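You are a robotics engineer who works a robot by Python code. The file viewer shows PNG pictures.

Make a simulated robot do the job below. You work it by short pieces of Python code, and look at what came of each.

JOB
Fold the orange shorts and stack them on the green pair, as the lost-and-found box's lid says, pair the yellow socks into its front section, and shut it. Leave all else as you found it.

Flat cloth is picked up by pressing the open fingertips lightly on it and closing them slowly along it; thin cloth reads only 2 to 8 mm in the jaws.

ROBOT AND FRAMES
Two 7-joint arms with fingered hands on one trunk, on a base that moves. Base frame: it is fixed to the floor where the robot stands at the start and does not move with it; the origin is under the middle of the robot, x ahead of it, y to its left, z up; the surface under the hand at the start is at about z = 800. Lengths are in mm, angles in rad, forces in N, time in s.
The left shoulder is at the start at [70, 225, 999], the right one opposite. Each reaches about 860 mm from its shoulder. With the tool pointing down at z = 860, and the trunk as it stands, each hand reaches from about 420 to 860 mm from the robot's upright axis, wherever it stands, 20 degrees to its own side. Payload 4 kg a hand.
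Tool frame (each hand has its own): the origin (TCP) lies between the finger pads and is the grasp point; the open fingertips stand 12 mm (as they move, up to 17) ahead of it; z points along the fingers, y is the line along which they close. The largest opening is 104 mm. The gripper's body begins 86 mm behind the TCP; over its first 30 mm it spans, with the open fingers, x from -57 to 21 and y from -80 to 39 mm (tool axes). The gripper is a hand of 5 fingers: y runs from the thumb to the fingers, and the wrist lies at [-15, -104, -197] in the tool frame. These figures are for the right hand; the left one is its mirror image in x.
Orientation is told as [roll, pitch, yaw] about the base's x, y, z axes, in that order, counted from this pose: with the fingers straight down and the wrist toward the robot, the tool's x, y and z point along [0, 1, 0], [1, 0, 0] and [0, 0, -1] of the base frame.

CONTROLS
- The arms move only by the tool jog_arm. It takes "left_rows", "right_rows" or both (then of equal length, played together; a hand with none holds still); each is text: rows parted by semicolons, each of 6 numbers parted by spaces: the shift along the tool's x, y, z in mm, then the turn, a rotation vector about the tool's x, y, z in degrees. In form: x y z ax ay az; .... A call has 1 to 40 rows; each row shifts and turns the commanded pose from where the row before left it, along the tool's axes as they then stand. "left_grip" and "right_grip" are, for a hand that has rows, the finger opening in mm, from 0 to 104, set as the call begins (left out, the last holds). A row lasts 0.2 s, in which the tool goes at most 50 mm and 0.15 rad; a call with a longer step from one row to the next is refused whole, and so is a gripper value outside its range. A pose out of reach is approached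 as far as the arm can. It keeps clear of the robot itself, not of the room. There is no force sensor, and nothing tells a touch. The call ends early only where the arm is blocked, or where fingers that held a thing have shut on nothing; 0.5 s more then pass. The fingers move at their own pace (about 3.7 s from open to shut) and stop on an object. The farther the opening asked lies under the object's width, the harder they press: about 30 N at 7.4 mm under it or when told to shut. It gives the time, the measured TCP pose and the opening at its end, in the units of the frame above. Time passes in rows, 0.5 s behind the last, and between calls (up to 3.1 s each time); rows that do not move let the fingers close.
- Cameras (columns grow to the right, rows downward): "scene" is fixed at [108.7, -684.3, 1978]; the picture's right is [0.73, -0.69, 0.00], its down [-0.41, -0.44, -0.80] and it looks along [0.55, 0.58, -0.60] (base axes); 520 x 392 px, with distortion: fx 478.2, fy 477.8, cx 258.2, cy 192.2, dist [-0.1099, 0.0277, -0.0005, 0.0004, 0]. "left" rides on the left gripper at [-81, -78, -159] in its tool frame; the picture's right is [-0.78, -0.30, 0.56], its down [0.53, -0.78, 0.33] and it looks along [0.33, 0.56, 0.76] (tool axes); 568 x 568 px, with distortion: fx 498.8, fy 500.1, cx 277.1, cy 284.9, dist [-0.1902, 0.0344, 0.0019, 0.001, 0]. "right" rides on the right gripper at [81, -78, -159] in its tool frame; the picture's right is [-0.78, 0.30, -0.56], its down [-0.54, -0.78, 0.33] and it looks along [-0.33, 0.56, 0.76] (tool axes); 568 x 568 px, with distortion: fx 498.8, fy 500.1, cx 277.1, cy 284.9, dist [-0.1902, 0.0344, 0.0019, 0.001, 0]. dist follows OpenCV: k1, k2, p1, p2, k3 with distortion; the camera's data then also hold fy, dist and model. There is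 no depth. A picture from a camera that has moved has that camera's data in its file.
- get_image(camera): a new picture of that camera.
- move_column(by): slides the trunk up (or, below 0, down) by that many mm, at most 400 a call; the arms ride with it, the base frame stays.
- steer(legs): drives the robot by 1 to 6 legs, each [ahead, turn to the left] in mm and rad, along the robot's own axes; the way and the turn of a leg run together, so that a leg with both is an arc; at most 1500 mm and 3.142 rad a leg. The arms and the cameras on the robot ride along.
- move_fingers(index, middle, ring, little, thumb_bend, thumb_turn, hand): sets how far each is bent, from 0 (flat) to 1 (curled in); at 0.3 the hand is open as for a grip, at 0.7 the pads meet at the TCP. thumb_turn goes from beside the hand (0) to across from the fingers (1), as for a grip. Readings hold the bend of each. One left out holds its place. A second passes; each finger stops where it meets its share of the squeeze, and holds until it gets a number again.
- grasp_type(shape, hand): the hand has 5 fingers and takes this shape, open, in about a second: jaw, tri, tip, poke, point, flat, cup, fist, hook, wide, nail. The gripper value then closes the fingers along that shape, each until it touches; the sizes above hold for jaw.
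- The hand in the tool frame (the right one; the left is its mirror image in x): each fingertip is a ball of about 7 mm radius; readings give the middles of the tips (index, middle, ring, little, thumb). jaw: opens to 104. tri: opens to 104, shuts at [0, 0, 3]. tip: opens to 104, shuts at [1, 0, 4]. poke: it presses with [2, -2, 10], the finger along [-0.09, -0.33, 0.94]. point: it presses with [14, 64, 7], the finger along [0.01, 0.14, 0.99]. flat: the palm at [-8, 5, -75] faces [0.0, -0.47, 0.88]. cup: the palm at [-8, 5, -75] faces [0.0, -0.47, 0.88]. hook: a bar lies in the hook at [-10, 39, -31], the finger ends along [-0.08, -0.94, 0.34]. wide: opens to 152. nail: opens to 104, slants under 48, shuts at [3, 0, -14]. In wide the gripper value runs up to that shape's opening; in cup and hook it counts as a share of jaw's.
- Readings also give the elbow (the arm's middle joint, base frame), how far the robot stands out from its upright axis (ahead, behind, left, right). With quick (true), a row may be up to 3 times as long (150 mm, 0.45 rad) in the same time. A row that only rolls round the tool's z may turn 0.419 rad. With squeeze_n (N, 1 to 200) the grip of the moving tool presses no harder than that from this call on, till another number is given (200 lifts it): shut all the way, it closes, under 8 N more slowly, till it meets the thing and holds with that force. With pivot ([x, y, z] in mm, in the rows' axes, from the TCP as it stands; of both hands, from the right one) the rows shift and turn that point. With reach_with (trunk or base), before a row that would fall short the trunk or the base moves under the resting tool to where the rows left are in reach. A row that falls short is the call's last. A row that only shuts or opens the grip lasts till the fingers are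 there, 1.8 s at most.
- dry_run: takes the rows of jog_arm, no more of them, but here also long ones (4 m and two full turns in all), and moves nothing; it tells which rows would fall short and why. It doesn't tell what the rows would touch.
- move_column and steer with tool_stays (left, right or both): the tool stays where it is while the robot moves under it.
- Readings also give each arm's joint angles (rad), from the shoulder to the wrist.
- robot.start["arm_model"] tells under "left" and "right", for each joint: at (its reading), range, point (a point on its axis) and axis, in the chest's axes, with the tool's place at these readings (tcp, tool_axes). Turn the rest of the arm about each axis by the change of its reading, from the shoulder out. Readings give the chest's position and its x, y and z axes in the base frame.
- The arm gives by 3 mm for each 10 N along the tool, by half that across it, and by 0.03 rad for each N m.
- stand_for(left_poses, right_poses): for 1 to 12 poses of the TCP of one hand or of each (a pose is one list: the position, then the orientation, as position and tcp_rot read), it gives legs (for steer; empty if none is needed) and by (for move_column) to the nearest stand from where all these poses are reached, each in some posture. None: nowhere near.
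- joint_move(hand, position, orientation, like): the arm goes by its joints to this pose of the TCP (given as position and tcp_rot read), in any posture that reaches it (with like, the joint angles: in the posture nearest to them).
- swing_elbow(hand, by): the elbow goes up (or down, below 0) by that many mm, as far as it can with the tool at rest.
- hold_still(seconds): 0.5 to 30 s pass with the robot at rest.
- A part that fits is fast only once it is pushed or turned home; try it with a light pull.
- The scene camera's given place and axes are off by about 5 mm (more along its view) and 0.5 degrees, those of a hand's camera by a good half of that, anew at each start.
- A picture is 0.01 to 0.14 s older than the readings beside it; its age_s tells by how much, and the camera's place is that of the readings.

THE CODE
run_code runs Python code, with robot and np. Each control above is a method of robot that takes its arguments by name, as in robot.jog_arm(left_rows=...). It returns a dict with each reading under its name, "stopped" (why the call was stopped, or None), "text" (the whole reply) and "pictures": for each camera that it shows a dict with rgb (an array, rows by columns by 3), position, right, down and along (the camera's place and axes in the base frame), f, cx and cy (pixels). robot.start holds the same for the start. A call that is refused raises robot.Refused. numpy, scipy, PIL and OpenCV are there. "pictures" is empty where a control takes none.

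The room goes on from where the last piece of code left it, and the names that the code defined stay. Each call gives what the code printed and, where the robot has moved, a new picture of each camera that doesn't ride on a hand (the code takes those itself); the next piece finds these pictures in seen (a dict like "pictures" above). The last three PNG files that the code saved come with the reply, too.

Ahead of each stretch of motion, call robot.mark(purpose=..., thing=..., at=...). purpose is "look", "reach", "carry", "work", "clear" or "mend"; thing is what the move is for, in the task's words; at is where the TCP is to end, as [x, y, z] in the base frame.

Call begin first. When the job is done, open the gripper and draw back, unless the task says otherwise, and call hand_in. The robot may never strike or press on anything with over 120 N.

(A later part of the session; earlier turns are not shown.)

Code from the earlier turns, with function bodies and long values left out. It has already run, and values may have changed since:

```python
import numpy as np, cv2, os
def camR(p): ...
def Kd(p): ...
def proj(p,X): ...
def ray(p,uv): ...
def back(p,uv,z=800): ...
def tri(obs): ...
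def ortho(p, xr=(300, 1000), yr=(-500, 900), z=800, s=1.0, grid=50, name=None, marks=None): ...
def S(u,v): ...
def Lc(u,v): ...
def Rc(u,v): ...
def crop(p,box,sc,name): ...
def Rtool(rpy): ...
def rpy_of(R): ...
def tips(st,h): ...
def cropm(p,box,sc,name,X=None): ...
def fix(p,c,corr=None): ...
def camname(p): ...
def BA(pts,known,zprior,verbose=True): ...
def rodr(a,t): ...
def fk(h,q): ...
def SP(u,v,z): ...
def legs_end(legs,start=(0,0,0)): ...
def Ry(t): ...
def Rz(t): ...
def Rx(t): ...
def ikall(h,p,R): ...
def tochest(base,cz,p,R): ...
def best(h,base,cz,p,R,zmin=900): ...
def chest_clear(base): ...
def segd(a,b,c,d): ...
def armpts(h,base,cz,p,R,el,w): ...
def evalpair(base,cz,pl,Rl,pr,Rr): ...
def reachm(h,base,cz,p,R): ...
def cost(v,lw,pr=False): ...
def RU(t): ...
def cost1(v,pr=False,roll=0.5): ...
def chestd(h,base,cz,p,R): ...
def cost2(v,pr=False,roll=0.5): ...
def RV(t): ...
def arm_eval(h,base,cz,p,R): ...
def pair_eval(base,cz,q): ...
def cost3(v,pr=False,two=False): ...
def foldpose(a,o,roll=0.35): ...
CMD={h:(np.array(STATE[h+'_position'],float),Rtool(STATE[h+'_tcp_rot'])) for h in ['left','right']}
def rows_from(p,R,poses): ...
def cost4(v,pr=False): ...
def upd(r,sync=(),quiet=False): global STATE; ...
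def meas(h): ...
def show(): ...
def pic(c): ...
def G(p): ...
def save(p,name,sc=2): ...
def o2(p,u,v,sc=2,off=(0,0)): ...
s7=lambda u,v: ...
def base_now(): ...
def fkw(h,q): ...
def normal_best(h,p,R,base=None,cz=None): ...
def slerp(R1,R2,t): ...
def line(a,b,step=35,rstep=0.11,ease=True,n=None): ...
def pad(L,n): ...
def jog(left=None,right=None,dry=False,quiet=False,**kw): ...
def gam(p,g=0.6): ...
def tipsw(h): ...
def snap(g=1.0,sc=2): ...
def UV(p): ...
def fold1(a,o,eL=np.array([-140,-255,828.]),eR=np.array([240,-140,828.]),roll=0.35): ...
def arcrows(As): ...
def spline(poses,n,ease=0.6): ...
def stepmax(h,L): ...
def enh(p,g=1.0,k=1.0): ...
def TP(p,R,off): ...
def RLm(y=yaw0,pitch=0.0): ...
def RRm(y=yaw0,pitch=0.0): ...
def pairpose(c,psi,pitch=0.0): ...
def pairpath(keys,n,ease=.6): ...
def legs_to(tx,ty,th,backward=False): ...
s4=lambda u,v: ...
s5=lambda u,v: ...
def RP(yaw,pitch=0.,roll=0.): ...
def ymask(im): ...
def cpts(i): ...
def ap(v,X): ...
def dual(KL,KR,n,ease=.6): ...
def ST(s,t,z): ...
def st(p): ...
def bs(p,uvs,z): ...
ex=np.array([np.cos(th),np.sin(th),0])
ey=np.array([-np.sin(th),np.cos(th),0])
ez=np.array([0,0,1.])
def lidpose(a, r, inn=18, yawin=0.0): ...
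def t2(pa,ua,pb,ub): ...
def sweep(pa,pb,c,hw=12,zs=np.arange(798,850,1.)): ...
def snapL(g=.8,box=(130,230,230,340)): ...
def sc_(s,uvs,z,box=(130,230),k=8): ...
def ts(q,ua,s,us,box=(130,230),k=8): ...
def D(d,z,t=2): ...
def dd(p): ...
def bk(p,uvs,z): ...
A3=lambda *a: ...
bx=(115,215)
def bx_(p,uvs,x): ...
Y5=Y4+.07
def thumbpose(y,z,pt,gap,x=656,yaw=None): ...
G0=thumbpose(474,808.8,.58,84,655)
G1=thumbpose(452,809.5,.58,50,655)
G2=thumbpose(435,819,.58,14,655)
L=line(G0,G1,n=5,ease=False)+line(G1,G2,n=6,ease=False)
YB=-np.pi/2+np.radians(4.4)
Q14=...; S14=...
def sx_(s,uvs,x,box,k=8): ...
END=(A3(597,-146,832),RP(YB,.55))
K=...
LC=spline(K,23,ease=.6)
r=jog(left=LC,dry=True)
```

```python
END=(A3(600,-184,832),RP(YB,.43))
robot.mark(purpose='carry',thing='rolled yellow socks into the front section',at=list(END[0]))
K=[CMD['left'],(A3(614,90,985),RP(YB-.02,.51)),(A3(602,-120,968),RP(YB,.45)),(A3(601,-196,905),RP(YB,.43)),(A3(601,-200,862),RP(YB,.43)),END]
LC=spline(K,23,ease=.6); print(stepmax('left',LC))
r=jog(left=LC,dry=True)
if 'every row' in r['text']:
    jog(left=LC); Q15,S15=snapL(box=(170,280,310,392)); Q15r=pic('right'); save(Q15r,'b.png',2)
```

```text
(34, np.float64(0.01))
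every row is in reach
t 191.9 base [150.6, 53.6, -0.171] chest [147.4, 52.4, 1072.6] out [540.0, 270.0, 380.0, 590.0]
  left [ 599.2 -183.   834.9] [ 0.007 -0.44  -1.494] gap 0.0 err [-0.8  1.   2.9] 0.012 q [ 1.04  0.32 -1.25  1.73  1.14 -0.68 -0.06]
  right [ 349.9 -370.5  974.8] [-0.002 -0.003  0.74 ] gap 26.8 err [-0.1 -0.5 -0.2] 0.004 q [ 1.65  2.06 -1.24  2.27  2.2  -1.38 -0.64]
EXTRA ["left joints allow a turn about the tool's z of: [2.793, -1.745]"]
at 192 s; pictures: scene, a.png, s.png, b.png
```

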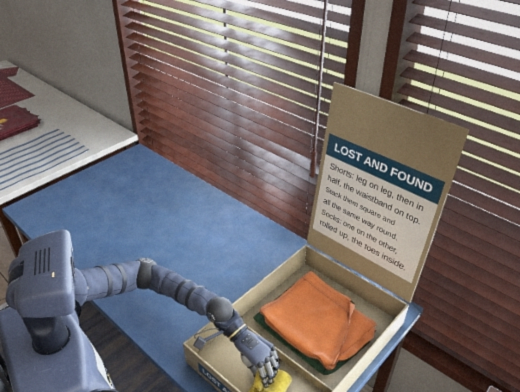

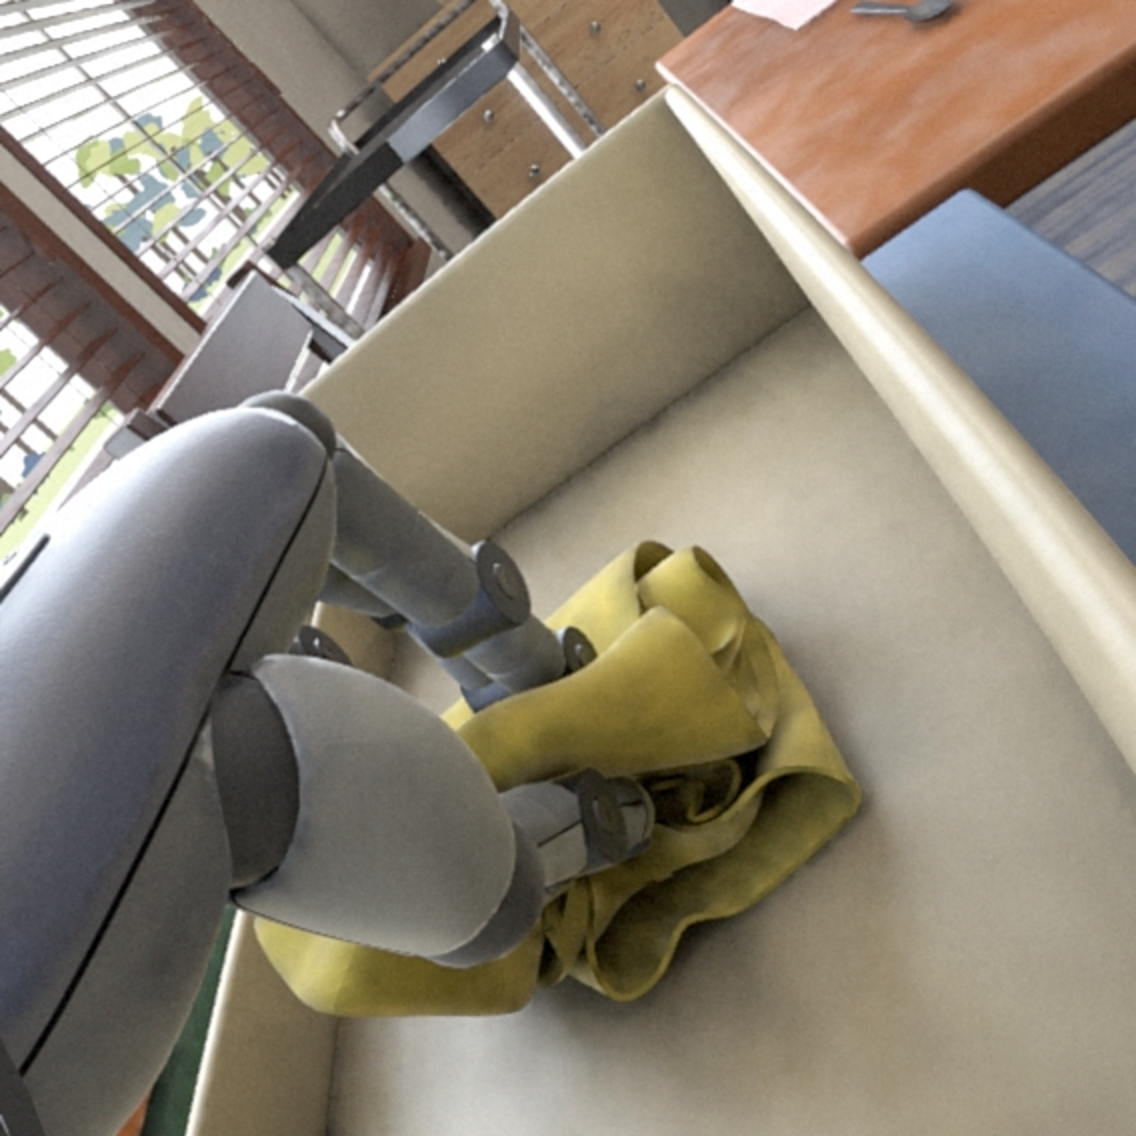

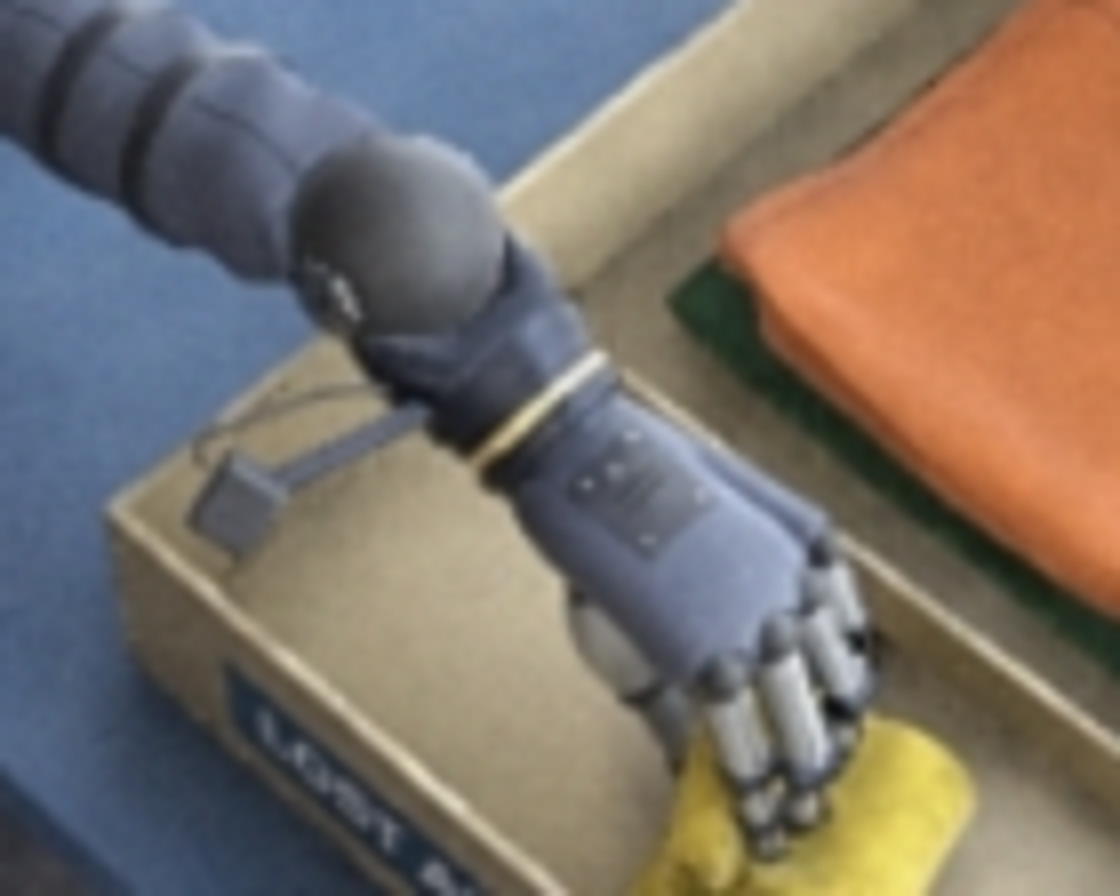

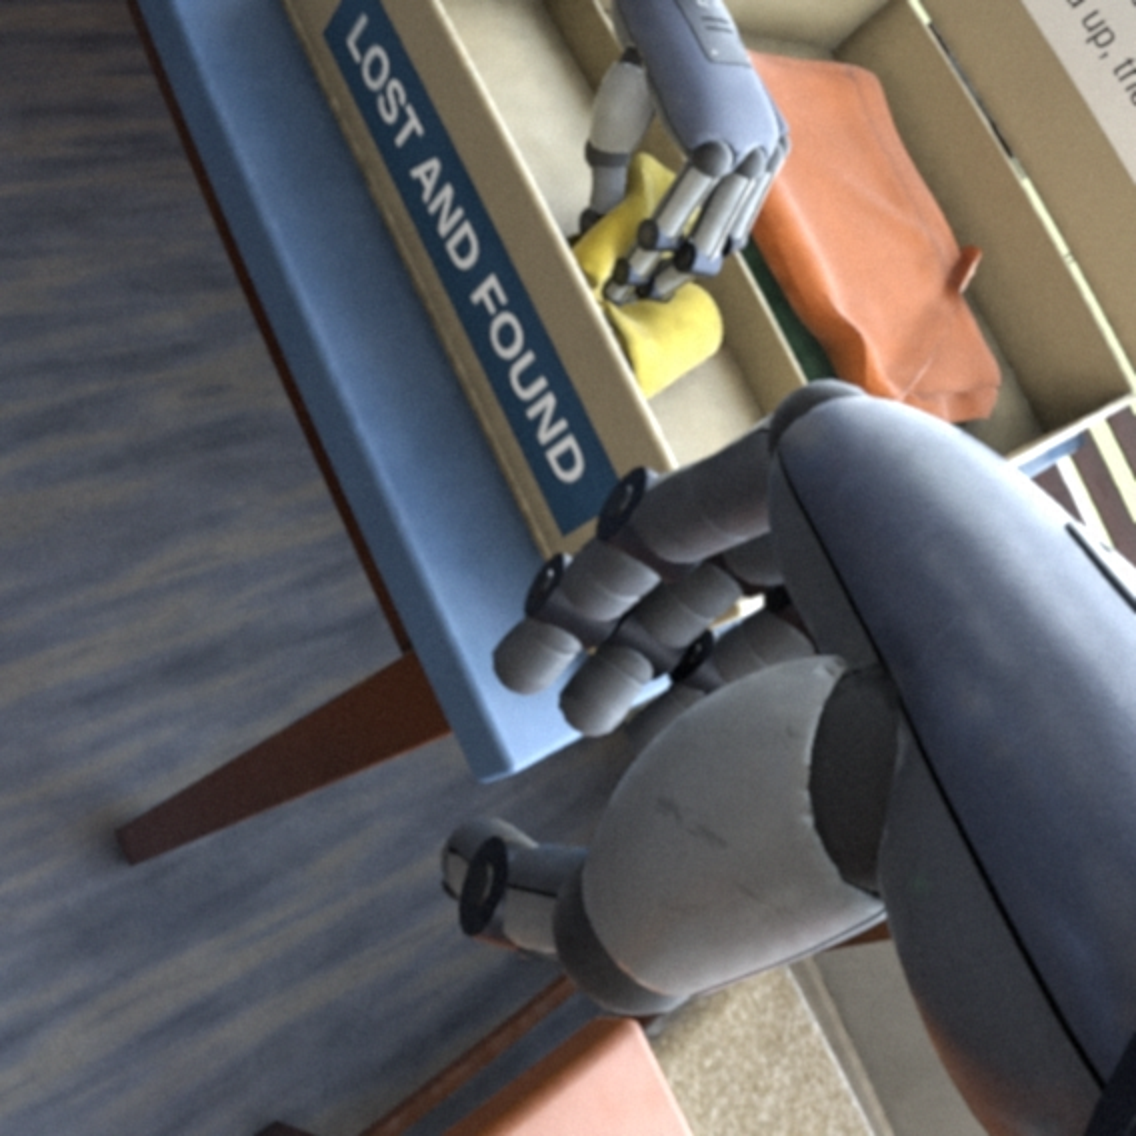

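```python
robot.mark(purpose='clear',thing='rolled yellow socks',at=[600,-140,935])
B=(A3(599,-163,853),RP(YB,.43))
K=[B,(A3(599,-156,890),RP(YB,.43)),(A3(606,-135,945),RP(YB+.05,.43))]
L=line(CMD['left'],B,n=10,ease=False)+spline(K,6,ease=.3); print(stepmax('left',L))
jog(left=L,left_grip=70); Q16,S16=snapL(box=(170,280,310,392)); Q16r=pic('right'); save(Q16r,'b.png',2)
```

```text
(18, np.float64(0.015))
t 195.6 base [150.6, 53.6, -0.171] chest [147.8, 52.4, 1072.5] out [540.0, 270.0, 420.0, 590.0]
  left [ 606.2 -133.8  945.1] [ 0.    -0.431 -1.447] gap 71.9 err [0.2 1.2 0.1] 0.003 q [ 1.2   0.44 -1.11  1.89  1.26 -0.87  0.08]
  right [ 350.3 -370.5  974.8] [-0.002 -0.003  0.742] gap 26.8 err [ 0.3 -0.5 -0.2] 0.004 q [ 1.65  2.06 -1.24  2.27  2.2  -1.38 -0.64]
EXTRA ["left joints allow a turn about the tool's z of: [2.967, -2.793]"]
at 196 s; pictures: scene, a.png, s.png, b.png
```

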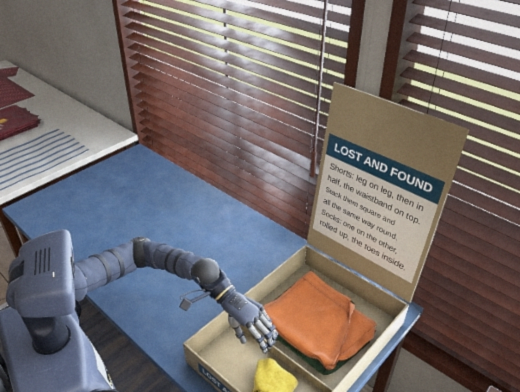

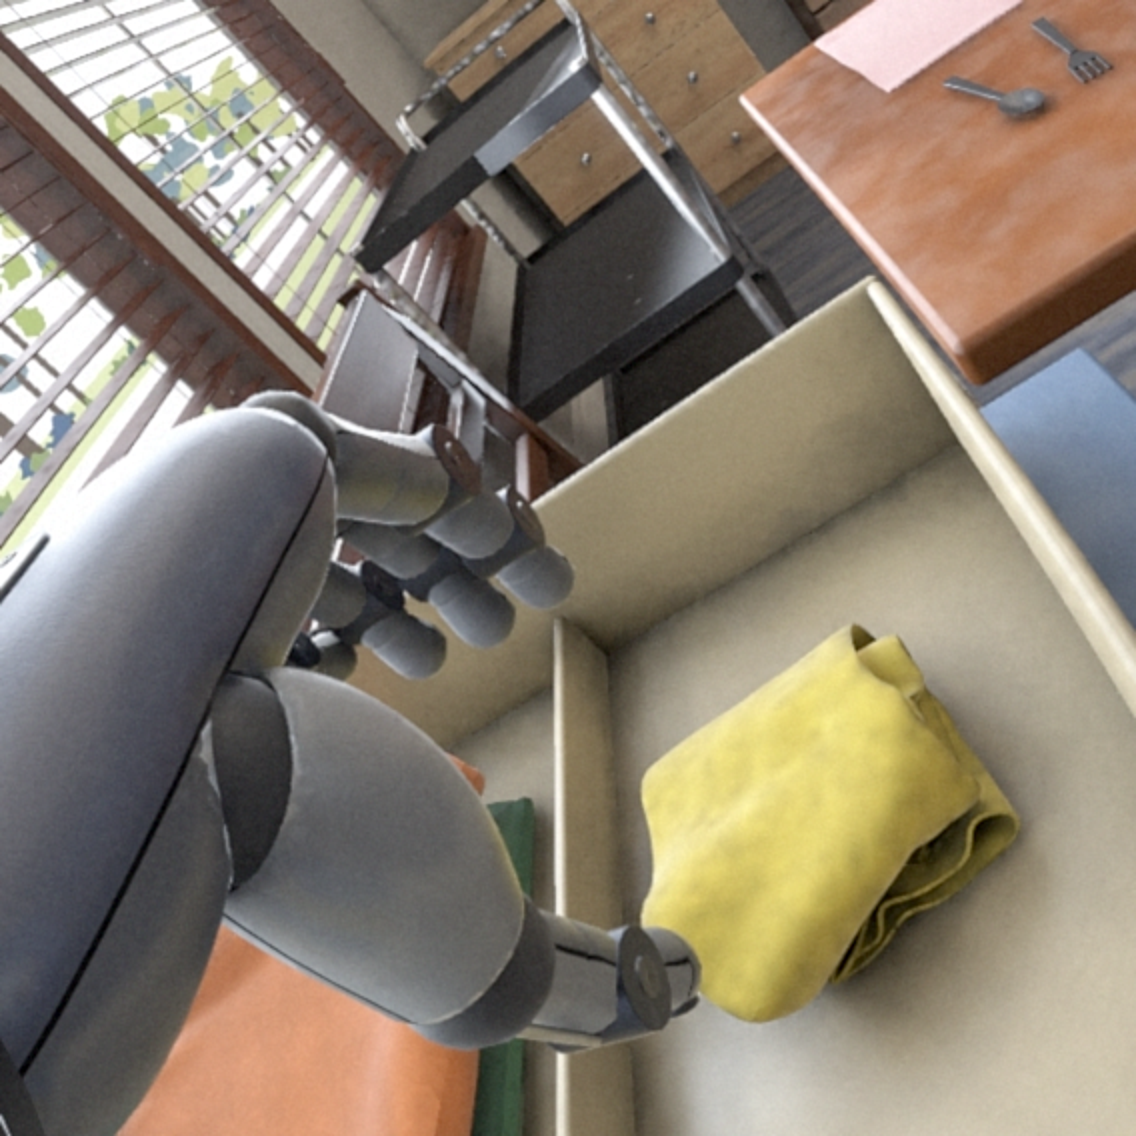

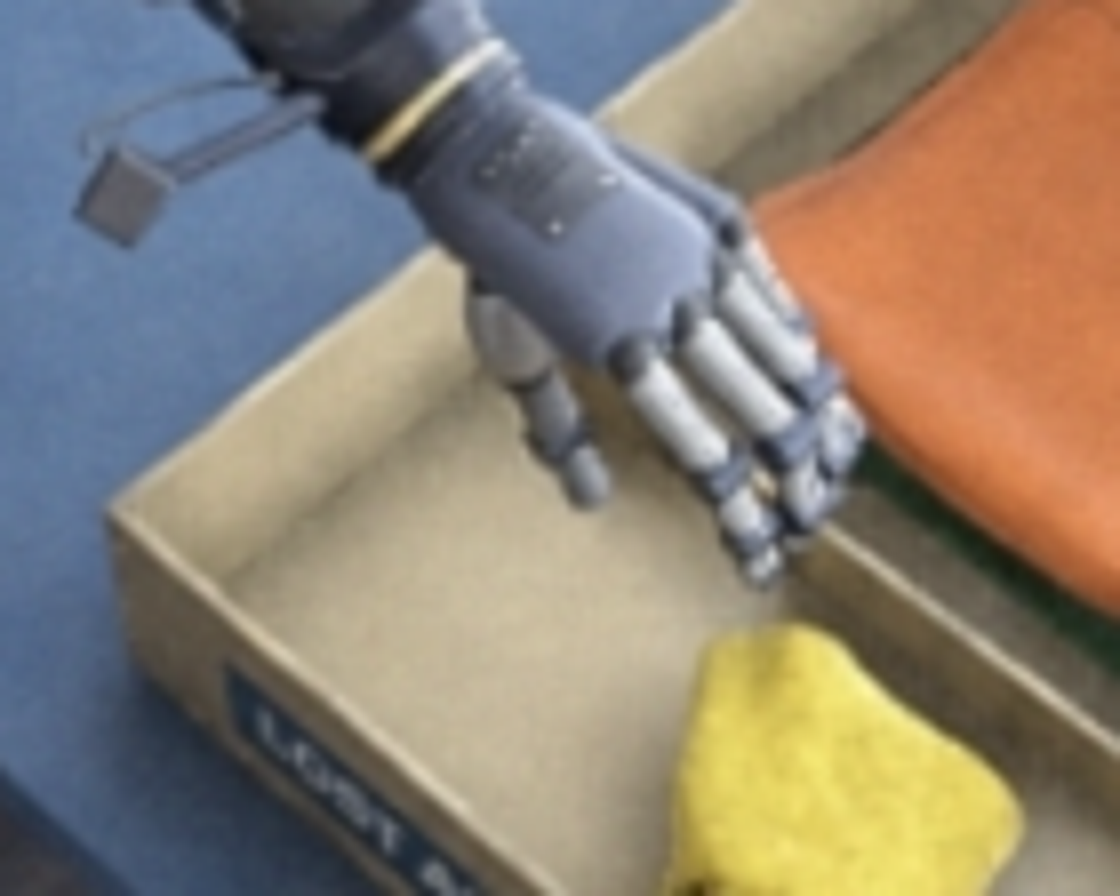

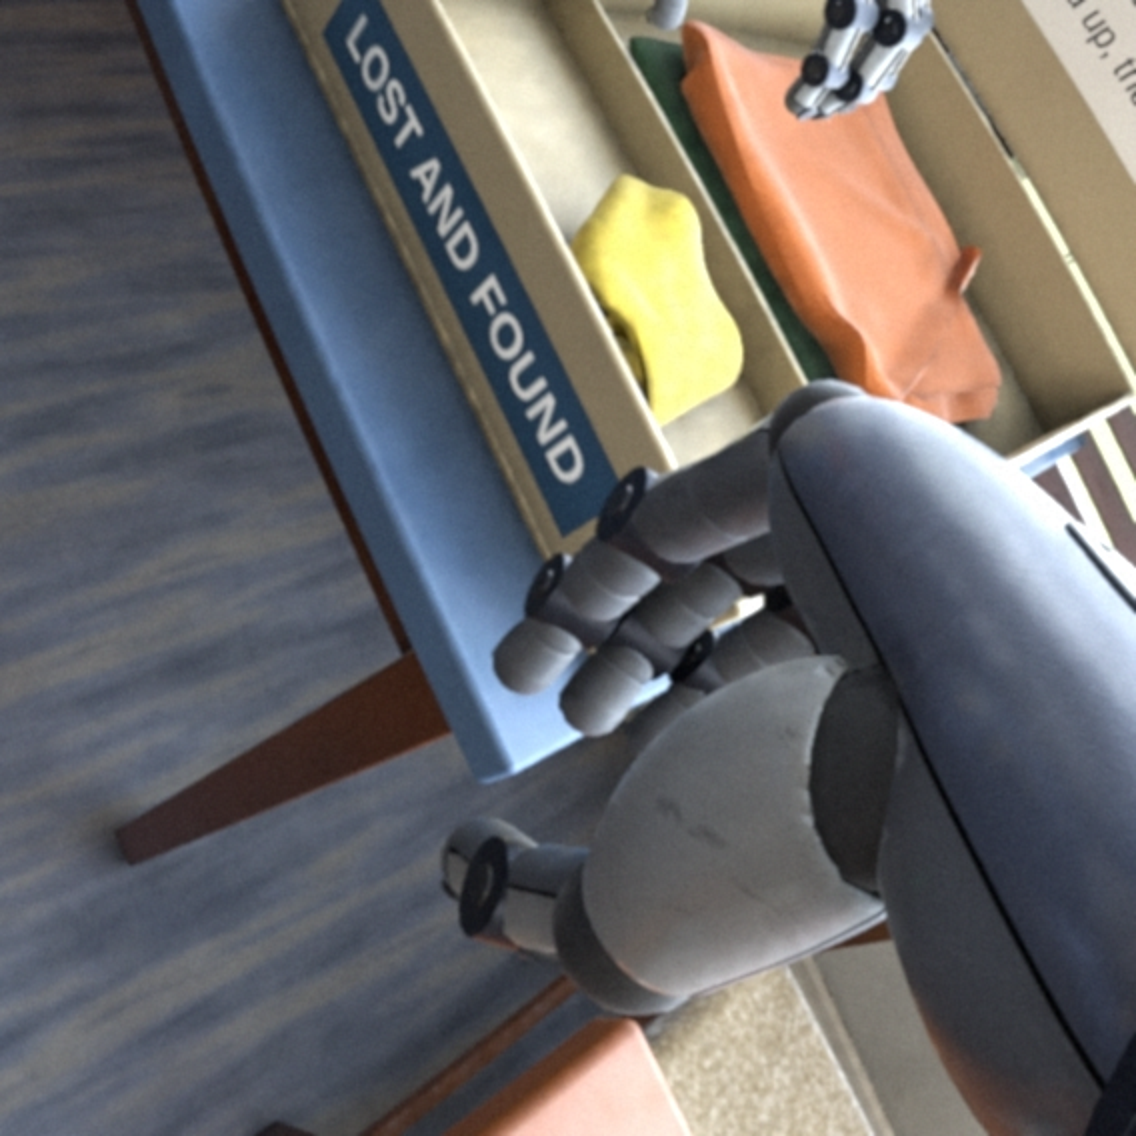

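```python
b2=(170,280)
print('tab a',t2(Q16['left'] if 'left' in Q16 else Q16,(750,1018),Q16r,(626,177))[::2])
print('tab b',t2(Q16,(648,918),Q16r,(688,200))[::2])
print('tab a scene',ts(Q16,(750,1018),S16,(712,640),box=b2)[::2])
print('tab b scene',ts(Q16,(648,918),S16,(805,627),box=b2)[::2])
print('back far',ts(Q16,(645,775),S16,(1010,810),box=b2)[::2])
print('back near',t2(Q16,(855,625),Q16r,(650,385))[::2])
print('cuff',bk(G(Q16),[(1018,825),(835,982)],806))
print('crease corner',t2(Q14,(570,445),Q16r,(885,385))[::2], tri([(G(Q14),A3(570,445)/2),(G(S16),A3(1000,1085)/3)]))
ortho(G(Q16),(520,720),(-320,-100),z=835,s=4,grid=20,name='o.png')
print([ (c,sweep(Q16,Q16r,c,hw=10,zs=np.arange(815,900,1.))) for c in [(600,-190),(610,-220),(630,-190),(620,-170),(640,-160)]])
cropm(S16,(280,70,400,270),6,'s.png')
```

```text
tab a (array([ 626.5, -125.8,  843.9]), [0.9, 0.9])
tab b (array([ 643.6, -151.7,  862.1]), [2.4, 2.4])
tab a scene (array([ 628.6, -126.8,  843.6]), [0.9, 0.9])
tab b scene (array([ 646.8, -153.6,  862.4]), [0.6, 0.6])
back far (array([ 666.5, -235.2,  829.7]), [2.6, 2.6])
back near (array([ 577.1, -242.8,  843.3]), [0.5, 0.5])
cuff [[556.0, -178.0, 806.0], [619.0, -150.0, 806.0]]
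crease corner (array([ 754.1, -262.4,  850.2]), [2.8, 2.8]) (array([ 763.1, -274.7,  847.1]), [7.6, 7.6])
[((600, -190), (np.float64(874.0), np.float64(0.41))), ((610, -220), (np.float64(815.0), np.float64(0.22))), ((630, -190), (np.float64(872.0), np.float64(0.38))), ((620, -170), (np.float64(855.0), np.float64(0.44))), ((640, -160), (np.float64(888.0), np.float64(0.78)))]
at 196 s; pictures: o.png, s.png
```

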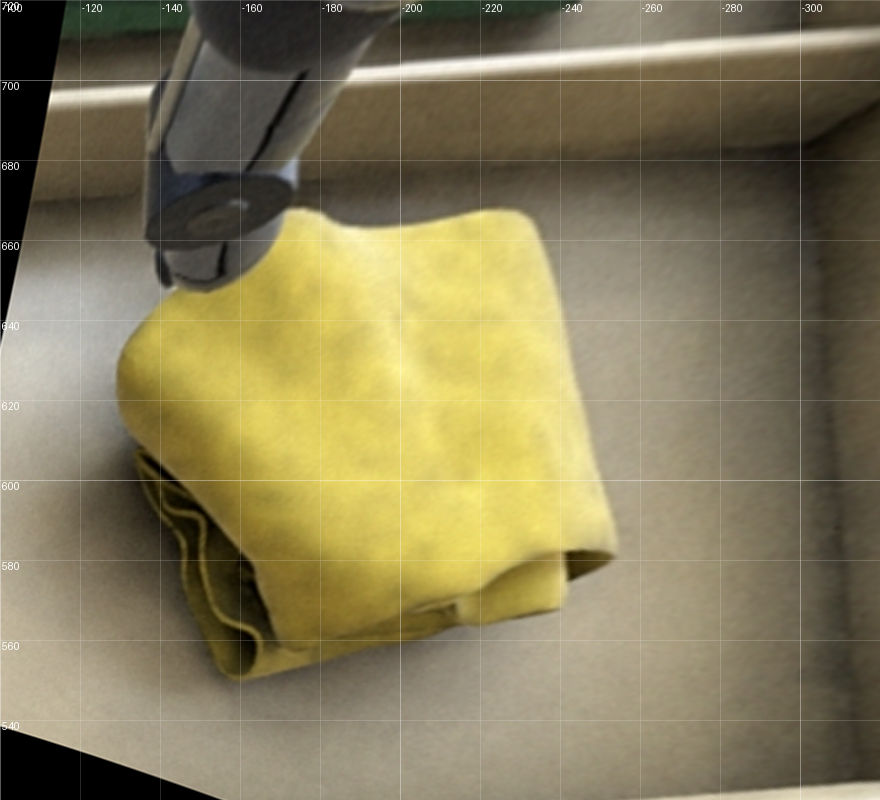

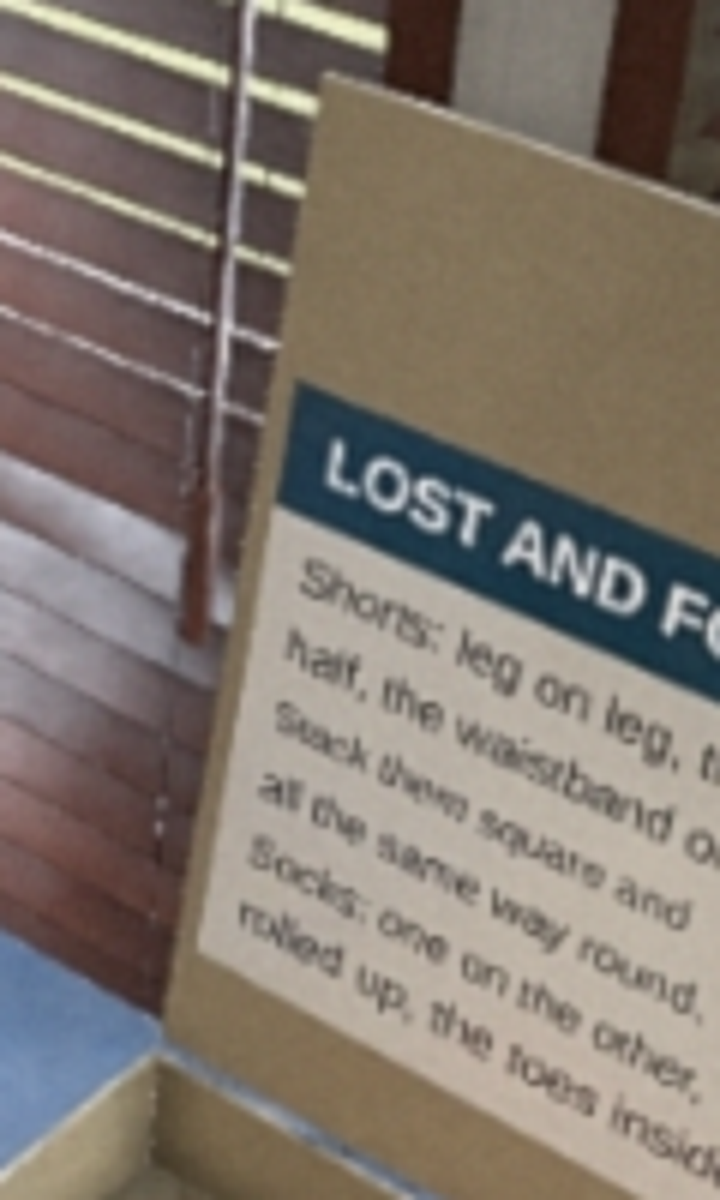

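```python
HL=np.array([1028.5,69,892.])
def lidR(a,tilt,spin=0.):
    # tilt>0: fingers point toward the lid's outer side (forward when open); spin: about the lid's normal, fingers toward the hinge
    d=-ex*np.cos(a)+ez*np.sin(a); n=ex*np.sin(a)+ez*np.cos(a)
    i=-ey*np.cos(spin)-d*np.sin(spin)
    z=i*np.cos(tilt)+n*np.sin(tilt); y=n*np.cos(tilt)-i*np.sin(tilt)
    return np.c_[np.cross(y,z),y,z],d,n
def lidP(a,r,tilt,spin=0.,inn=20,out=0):
    R,d,n=lidR(a,tilt,spin); return HL+d*r-ey*inn+n*out,R
b,cz=base_now()
for bb,czz in [(b,cz),(b,cz+60),(A3(185,47,-.175),cz),(A3(215,41,-.175),cz)]:
    print(bb,czz)
    for r in (220,280,340,400):
        print('  r',r,[(tl,sp,float(normal_best('left',*lidP(np.radians(96),r,tl,sp),base=bb,cz=czz)[0])) for tl in (.4,.6,.8) for sp in (-.4,0)])
```

```text
[147.8         52.4         -0.17478226] 1072.5
  r 220 [(0.4, -0.4, 0.63), (0.4, 0, 0.6), (0.6, -0.4, 0.63), (0.6, 0, 0.69), (0.8, -0.4, 0.47), (0.8, 0, 0.58)]
  r 280 [(0.4, -0.4, 0.53), (0.4, 0, 0.4), (0.6, -0.4, 0.52), (0.6, 0, 0.61), (0.8, -0.4, 0.4), (0.8, 0, 0.57)]
  r 340 [(0.4, -0.4, 0.26), (0.4, 0, -1.0), (0.6, -0.4, 0.48), (0.6, 0, 0.3), (0.8, -0.4, 0.39), (0.8, 0, 0.36)]
  r 400 [(0.4, -0.4, -1.0), (0.4, 0, -1.0), (0.6, -0.4, -1.0), (0.6, 0, -1.0), (0.8, -0.4, -1.0), (0.8, 0, -1.0)]
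[147.8         52.4         -0.17478226] 1132.5
  r 220 [(0.4, -0.4, 0.58), (0.4, 0, 0.61), (0.6, -0.4, 0.71), (0.6, 0, 0.67), (0.8, -0.4, 0.54), (0.8, 0, 0.53)]
  r 280 [(0.4, -0.4, 0.56), (0.4, 0, 0.52), (0.6, -0.4, 0.63), (0.6, 0, 0.68), (0.8, -0.4, 0.47), (0.8, 0, 0.56)]
  r 340 [(0.4, -0.4, 0.44), (0.4, 0, 0.24), (0.6, -0.4, 0.52), (0.6, 0, 0.54), (0.8, -0.4, 0.39), (0.8, 0, 0.56)]
  r 400 [(0.4, -0.4, -1.0), (0.4, 0, -1.0), (0.6, -0.4, 0.37), (0.6, 0, -1.0), (0.8, -0.4, 0.32), (0.8, 0, 0.15)]
[185.     47.     -0.175] 1072.5
  r 220 [(0.4, -0.4, 0.8), (0.4, 0, 0.89), (0.6, -0.4, 0.61), (0.6, 0, 0.74), (0.8, -0.4, 0.49), (0.8, 0, 0.63)]
  r 280 [(0.4, -0.4, 0.7), (0.4, 0, 0.84), (0.6, -0.4, 0.55), (0.6, 0, 0.76), (0.8, -0.4, 0.44), (0.8, 0, 0.63)]
  r 340 [(0.4, -0.4, 0.72), (0.4, 0, 0.66), (0.6, -0.4, 0.56), (0.6, 0, 0.75), (0.8, -0.4, 0.46), (0.8, 0, 0.63)]
  r 400 [(0.4, -0.4, 0.59), (0.4, 0, 0.25), (0.6, -0.4, 0.57), (0.6, 0, 0.53), (0.8, -0.4, 0.45), (0.8, 0, 0.56)]
[215.     41.     -0.175] 1072.5
  r 220 [(0.4, -0.4, 0.79), (0.4, 0, 0.9), (0.6, -0.4, 0.59), (0.6, 0, 0.78), (0.8, -0.4, 0.52), (0.8, 0, 0.66)]
  r 280 [(0.4, -0.4, 0.72), (0.4, 0, 0.93), (0.6, -0.4, 0.59), (0.6, 0, 0.79), (0.8, -0.4, 0.47), (0.8, 0, 0.67)]
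  r 340 [(0.4, -0.4, 0.74), (0.4, 0, 0.91), (0.6, -0.4, 0.6), (0.6, 0, 0.79), (0.8, -0.4, 0.49), (0.8, 0, 0.68)]
  r 400 [(0.4, -0.4, 0.73), (0.4, 0, 0.71), (0.6, -0.4, 0.6), (0.6, 0, 0.77), (0.8, -0.4, 0.5), (0.8, 0, 0.67)]
at 196 s; pictures: none, as the robot has not moved
```

```python
a0=np.radians(96)
PRE=lidP(a0,285,.65,-.1,inn=-22,out=-105); print(PRE[0], normal_best('left',*PRE))
robot.mark(purpose='reach',thing="box's lid, left edge",at=list(lidP(a0,290,.65,-.1,inn=26)[0]))
Rm=slerp(CMD['left'][1],PRE[1],.5)
K=[CMD['left'],(A3(745,-5,1085),Rm),PRE]
L=spline(K,19,ease=.5); print(stepmax('left',L))
r=jog(left=L,dry=True)
if 'every row' in r['text']:
    jog(left=L,left_grip=44); Q17,S17=snapL(g=.9,box=(260,70,400,270))
```

```text
[ 952.39795984   85.20929826 1186.41422882] (np.float64(0.75), array([ 1.23,  0.39, -0.58,  1.43,  0.22, -0.99,  2.25]))
(31, np.float64(0.152))
every row is in reach
Traceback (most recent call last):
  File "code101", line 9, in <module>
    jog(left=L,left_grip=44); Q17,S17=snapL(g=.9,box=(260,70,400,270))
    ~~~^^^^^^^^^^^^^^^^^^^^^
  File "code22", line 28, in jog
    r=robot.jog_arm(**a,**kw)
Refused: row 9 steps farther than a row can; nothing moved
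at 196 s; pictures: scene
```

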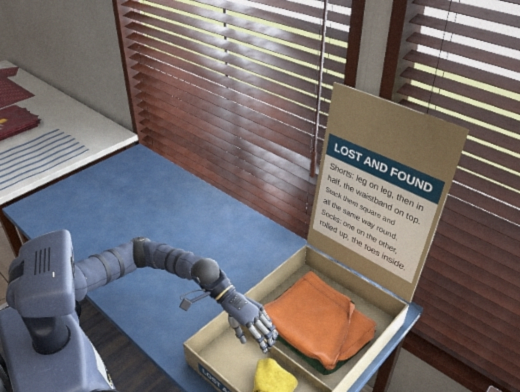

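```python
L=spline(K,22,ease=.5); print(stepmax('left',L))
jog(left=L,left_grip=44); Q17,S17=snapL(g=.9,box=(260,70,400,270))
```

```text
(27, np.float64(0.131))
t 200.5 base [150.6, 53.6, -0.171] chest [147.8, 52.5, 1072.6] out [820.0, 270.0, 360.0, 590.0]
  left [ 952.3   86.4 1187.2] [-1.586  0.138  0.731] gap 44.0 err [-0.1  1.2  0.8] 0.006 q [ 1.14  0.23 -0.33  1.44  0.13 -1.02  2.01]
  right [ 350.4 -370.2  974.6] [-0.002 -0.004  0.74 ] gap 26.8 err [ 0.4 -0.2 -0.4] 0.004 q [ 1.65  2.06 -1.24  2.27  2.2  -1.38 -0.64]
EXTRA ["left joints allow a turn about the tool's z of: [2.618, -2.094]"]
at 200 s; pictures: scene, a.png, s.png
```

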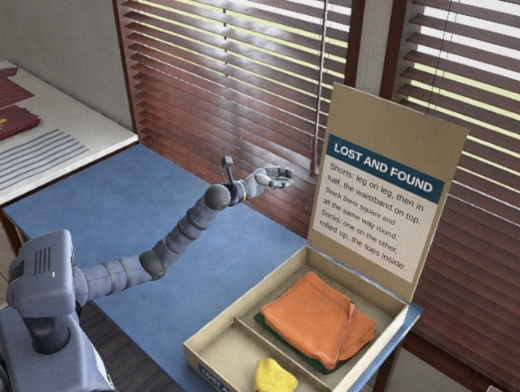

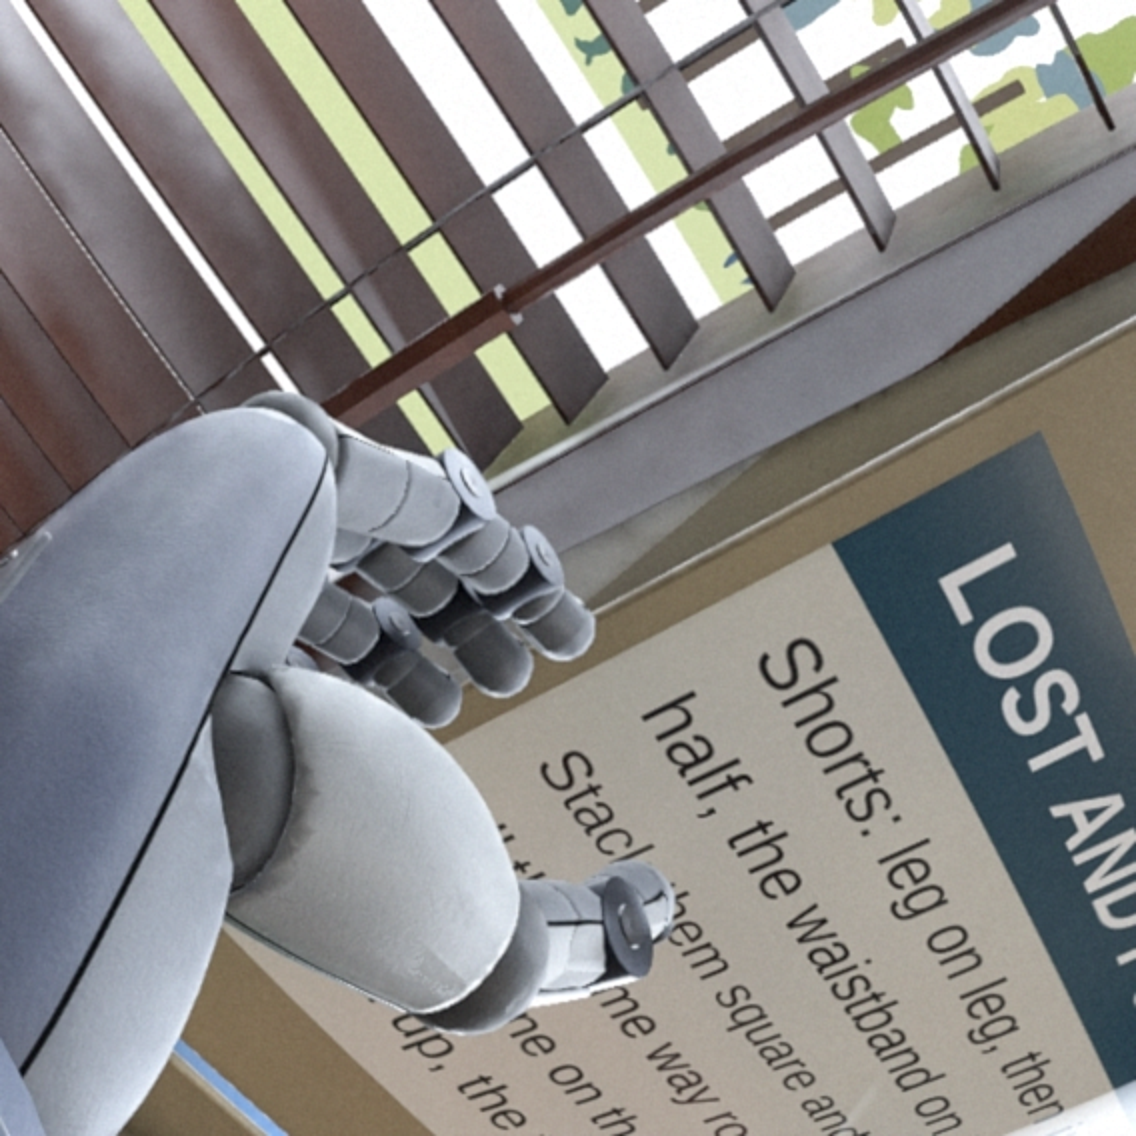

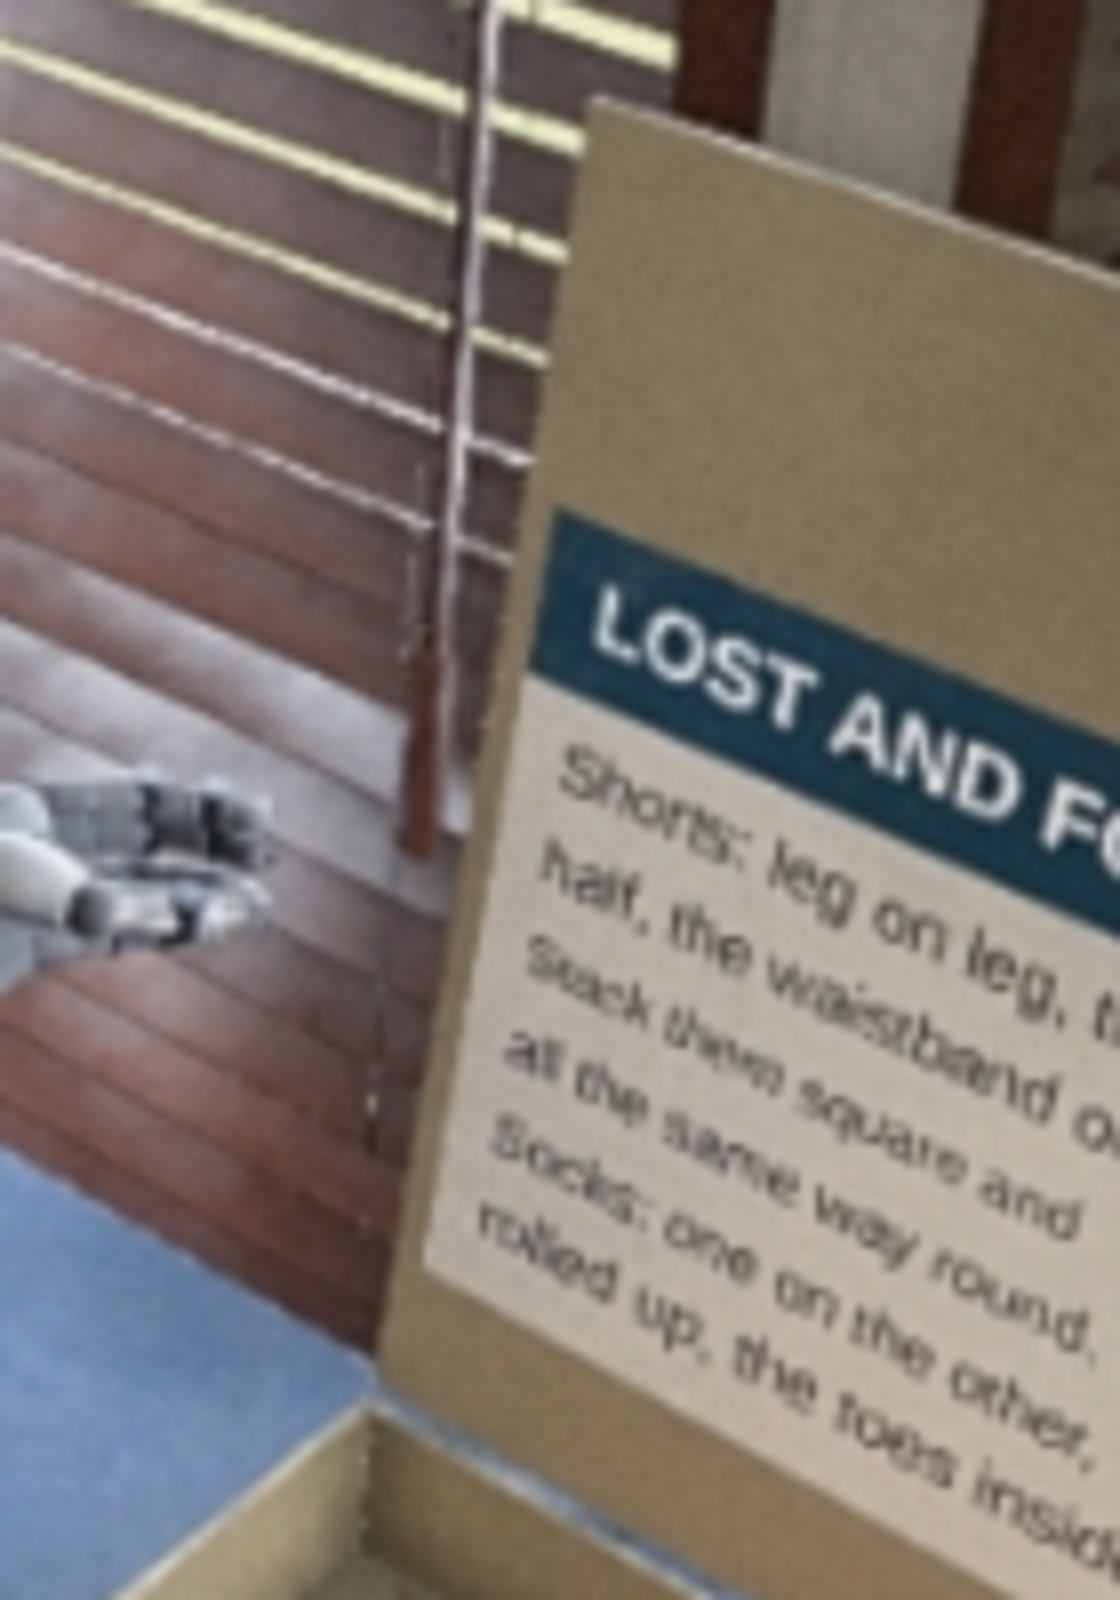

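```python
b3=(260,70)
T=lambda a,b: ts(Q17,a,S17,b,box=b3)[::2]
c1=T((833,545),(528,672)); c2=T((1041,432),(556,505)); print('label',c1,c2)
print('wand handle top',T((508,303),(428,652)))
p=G(Q17)
def onplane(p,uvs,P0,n):
    v=ray(p,np.array(uvs)/2-.25); t=((P0-p['position'])@n)/(v@n); return p['position']+v*t[:,None]
R_,d_,n_=lidR(a0,0)
E=onplane(p,[(600,620),(850,483),(1130,333)],c1[0],n_); print(E.round(1))
def lc(X,a=a0):
    _,d,n=lidR(a,0); q=np.array(X)-HL; return np.array([q@d,-q@ey,q@n]).round(1)
print('r,inn,out',[lc(e) for e in E],lc(c1[0]),lc(c2[0]))
Eb=onplane(p,[(600,607),(850,470),(1130,319)],c1[0]+4*n_,n_); print([lc(e) for e in Eb])
# window frame: its near edges, on planes parallel to the wall
for off in (1090,1110,1130,1150,1180):
    print(off,onplane(p,[(700,375),(780,440)],A3(off,70,0),ex).round().tolist(), onplane(G(S17),[(2*(260+680/8),2*(70+50/8)),(2*(260+768/8),2*(70+50/8))],A3(off,70,0),ex).round().tolist())
print([lc(t) for t in tipsw('left')])
```

```text
label (array([1071.1,   59.5, 1232.8]), [0.1, 0.1]) (array([1079.3,   60.5, 1299.5]), [0.2, 0.2])
wand handle top (array([1142.5,  166.8, 1163.3]), [0.6, 0.6])
[[1062.6   72.5 1161.9]
 [1071.3   74.2 1245.6]
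 [1080.5   74.5 1332.9]]
r,inn,out [array([272. ,  -0.9,   5.9]), array([356.2,  -1.9,   5.9]), array([443.9,  -1.5,   5.9])] [343.3  12.7   5.9] [410.5  12.4   7.1]
[array([273. ,  -3.1,   9.9]), array([357.9,  -3.8,   9.9]), array([446.7,  -3.5,   9.9])]
1090 [[1086.0, 119.0, 1221.0], [1088.0, 90.0, 1232.0]] [[1093.0, 37.0, 1477.0], [1095.0, 3.0, 1487.0]]
1110 [[1106.0, 116.0, 1217.0], [1109.0, 85.0, 1228.0]] [[1111.0, 51.0, 1468.0], [1114.0, 17.0, 1478.0]]
1130 [[1127.0, 113.0, 1213.0], [1129.0, 80.0, 1225.0]] [[1130.0, 65.0, 1458.0], [1133.0, 30.0, 1468.0]]
1150 [[1147.0, 110.0, 1209.0], [1150.0, 75.0, 1222.0]] [[1149.0, 78.0, 1448.0], [1152.0, 43.0, 1459.0]]
1180 [[1177.0, 105.0, 1203.0], [1180.0, 67.0, 1217.0]] [[1178.0, 99.0, 1434.0], [1181.0, 63.0, 1445.0]]
[array([290.8, -38.2, -79.9]), array([274. , -37.1, -79.8]), array([255.8, -38.2, -81.4]), array([241.4, -47.8, -87.3]), array([ 287.9,   -2.8, -127.4])]
at 200 s; pictures: none, as the robot has not moved
```

```python
HL=np.array([1030.5,70.5,892.]); a0=np.radians(96.7)
print(lc(c1[0],a0),lc(c2[0],a0),[lc(e,a0) for e in E],lc(A3(1040,57,963),a0))
GR=lidP(a0,292,.65,-.1,inn=26,out=1)
K=[CMD['left'],lidP(a0,288,.65,-.1,inn=-12,out=-45),lidP(a0,290,.65,-.1,inn=0,out=-4),GR]
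L=spline(K,9,ease=.6); print(stepmax('left',L))
for p_,R_ in L: print(lc(p_+R_@A3(-6,29,3.5),a0),lc(p_+R_@A3(0,-29.5,2.5),a0))
# arc
def arc(t):
    a=a0+(np.radians(7)-a0)*t; s=np.clip(t/.55,0,1); s=s*s*(3-2*s)
    return lidP(a,292+(400-292)*s,.65+(-.58-.65)*t,-.1+.2*t,inn=26+(21-26)*t,out=1)
tt=np.arange(1,29)/28; tt=.3*tt+.7*tt*tt*(3-2*tt); LArc=[arc(t) for t in tt]
print([float(normal_best('left',*x)[0]) for x in LArc[::3]])
old=CMD['left']; r=jog(left=L+LArc,dry=True); print(stepmax('left',L+LArc))
for p_,R_ in LArc[-6:]: print(p_.round(),'wrist',(p_+R_@A3(15,-104,-197)).round(),'thumb',(p_+R_@A3(0,-20.5,2.5)).round(),'cam',(p_+R_@A3(-81,-78,-159)).round())
if 'every row' in r['text']:
    jog(left=L); Q18,S18=snapL(g=.9,box=(260,70,400,270)); print([lc(t,a0) for t in tipsw('left')])
```

```text
[343.1  14.1  -0.4] [410.3  13.7   0. ] [array([271.8,   0.4,   0.5]), array([356. ,  -0.6,  -0.6]), array([443.7,  -0.1,  -1.6])] [71.5 14.2  0.1]
(21, np.float64(0.003))
[288.9 -35.2 -76.6] [ 285.9   -0.1 -123.7]
[289.9 -33.7 -63.1] [ 287.     1.3 -110.3]
[290.9 -31.5 -46.4] [288.2   3.5 -93.6]
[292.  -28.6 -27.9] [289.5   6.4 -75. ]
[293.1 -25.1  -7.6] [290.6  10.  -54.8]
[294.  -19.8  12.8] [291.4  15.2 -34.4]
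[294.7 -13.1  22.7] [292.2  22.  -24.5]
[295.7  -0.1  26.1] [293.2  34.9 -21.1]
[296.5  10.7  26.2] [294.   45.7 -21. ]
[0.59, 0.7, 0.81, 0.93, 0.85, 0.68, 0.58, 0.53, 0.5, 0.5]
every row is in reach
(30, np.float64(0.097))
[ 651.   20. 1011.] wrist [ 629.  242. 1002.] thumb [645.  26. 992.] cam [ 547.  182. 1036.]
[646.  19. 992.] wrist [625. 242. 992.] thumb [640.  26. 973.] cam [ 542.  182. 1020.]
[642.  19. 975.] wrist [621. 241. 982.] thumb [637.  27. 957.] cam [ 537.  181. 1005.]
[639.  19. 961.] wrist [619. 241. 974.] thumb [635.  27. 943.] cam [534. 180. 993.]
[638.  19. 950.] wrist [616. 241. 968.] thumb [633.  28. 932.] cam [531. 179. 983.]
[636.  19. 942.] wrist [615. 240. 963.] thumb [633.  28. 923.] cam [529. 178. 975.]
t 202.8 base [150.6, 53.6, -0.171] chest [147.9, 52.5, 1072.3] out [940.0, 270.0, 310.0, 590.0]
  left [1067.    47.9 1182.9] [-1.58   0.155  0.731] gap 44.0 err [-0.5  0.6  1. ] 0.002 q [ 1.5   0.06 -0.41  0.56  0.16 -0.55  1.97]
  right [ 350.5 -370.2  974.6] [-0.002 -0.004  0.742] gap 26.8 err [ 0.5 -0.2 -0.4] 0.005 q [ 1.65  2.06 -1.24  2.27  2.2  -1.38 -0.64]
EXTRA ["left joints allow a turn about the tool's z of: [0.873, -0.349]"]
[array([297.8,  10.4,  25.7]), array([280.9,  11.5,  25.8]), array([262.8,  10.5,  24.1]), array([248.3,   1. ,  18.1]), array([295.3,  45.6, -21.8])]
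at 203 s; pictures: scene, a.png, s.png
```

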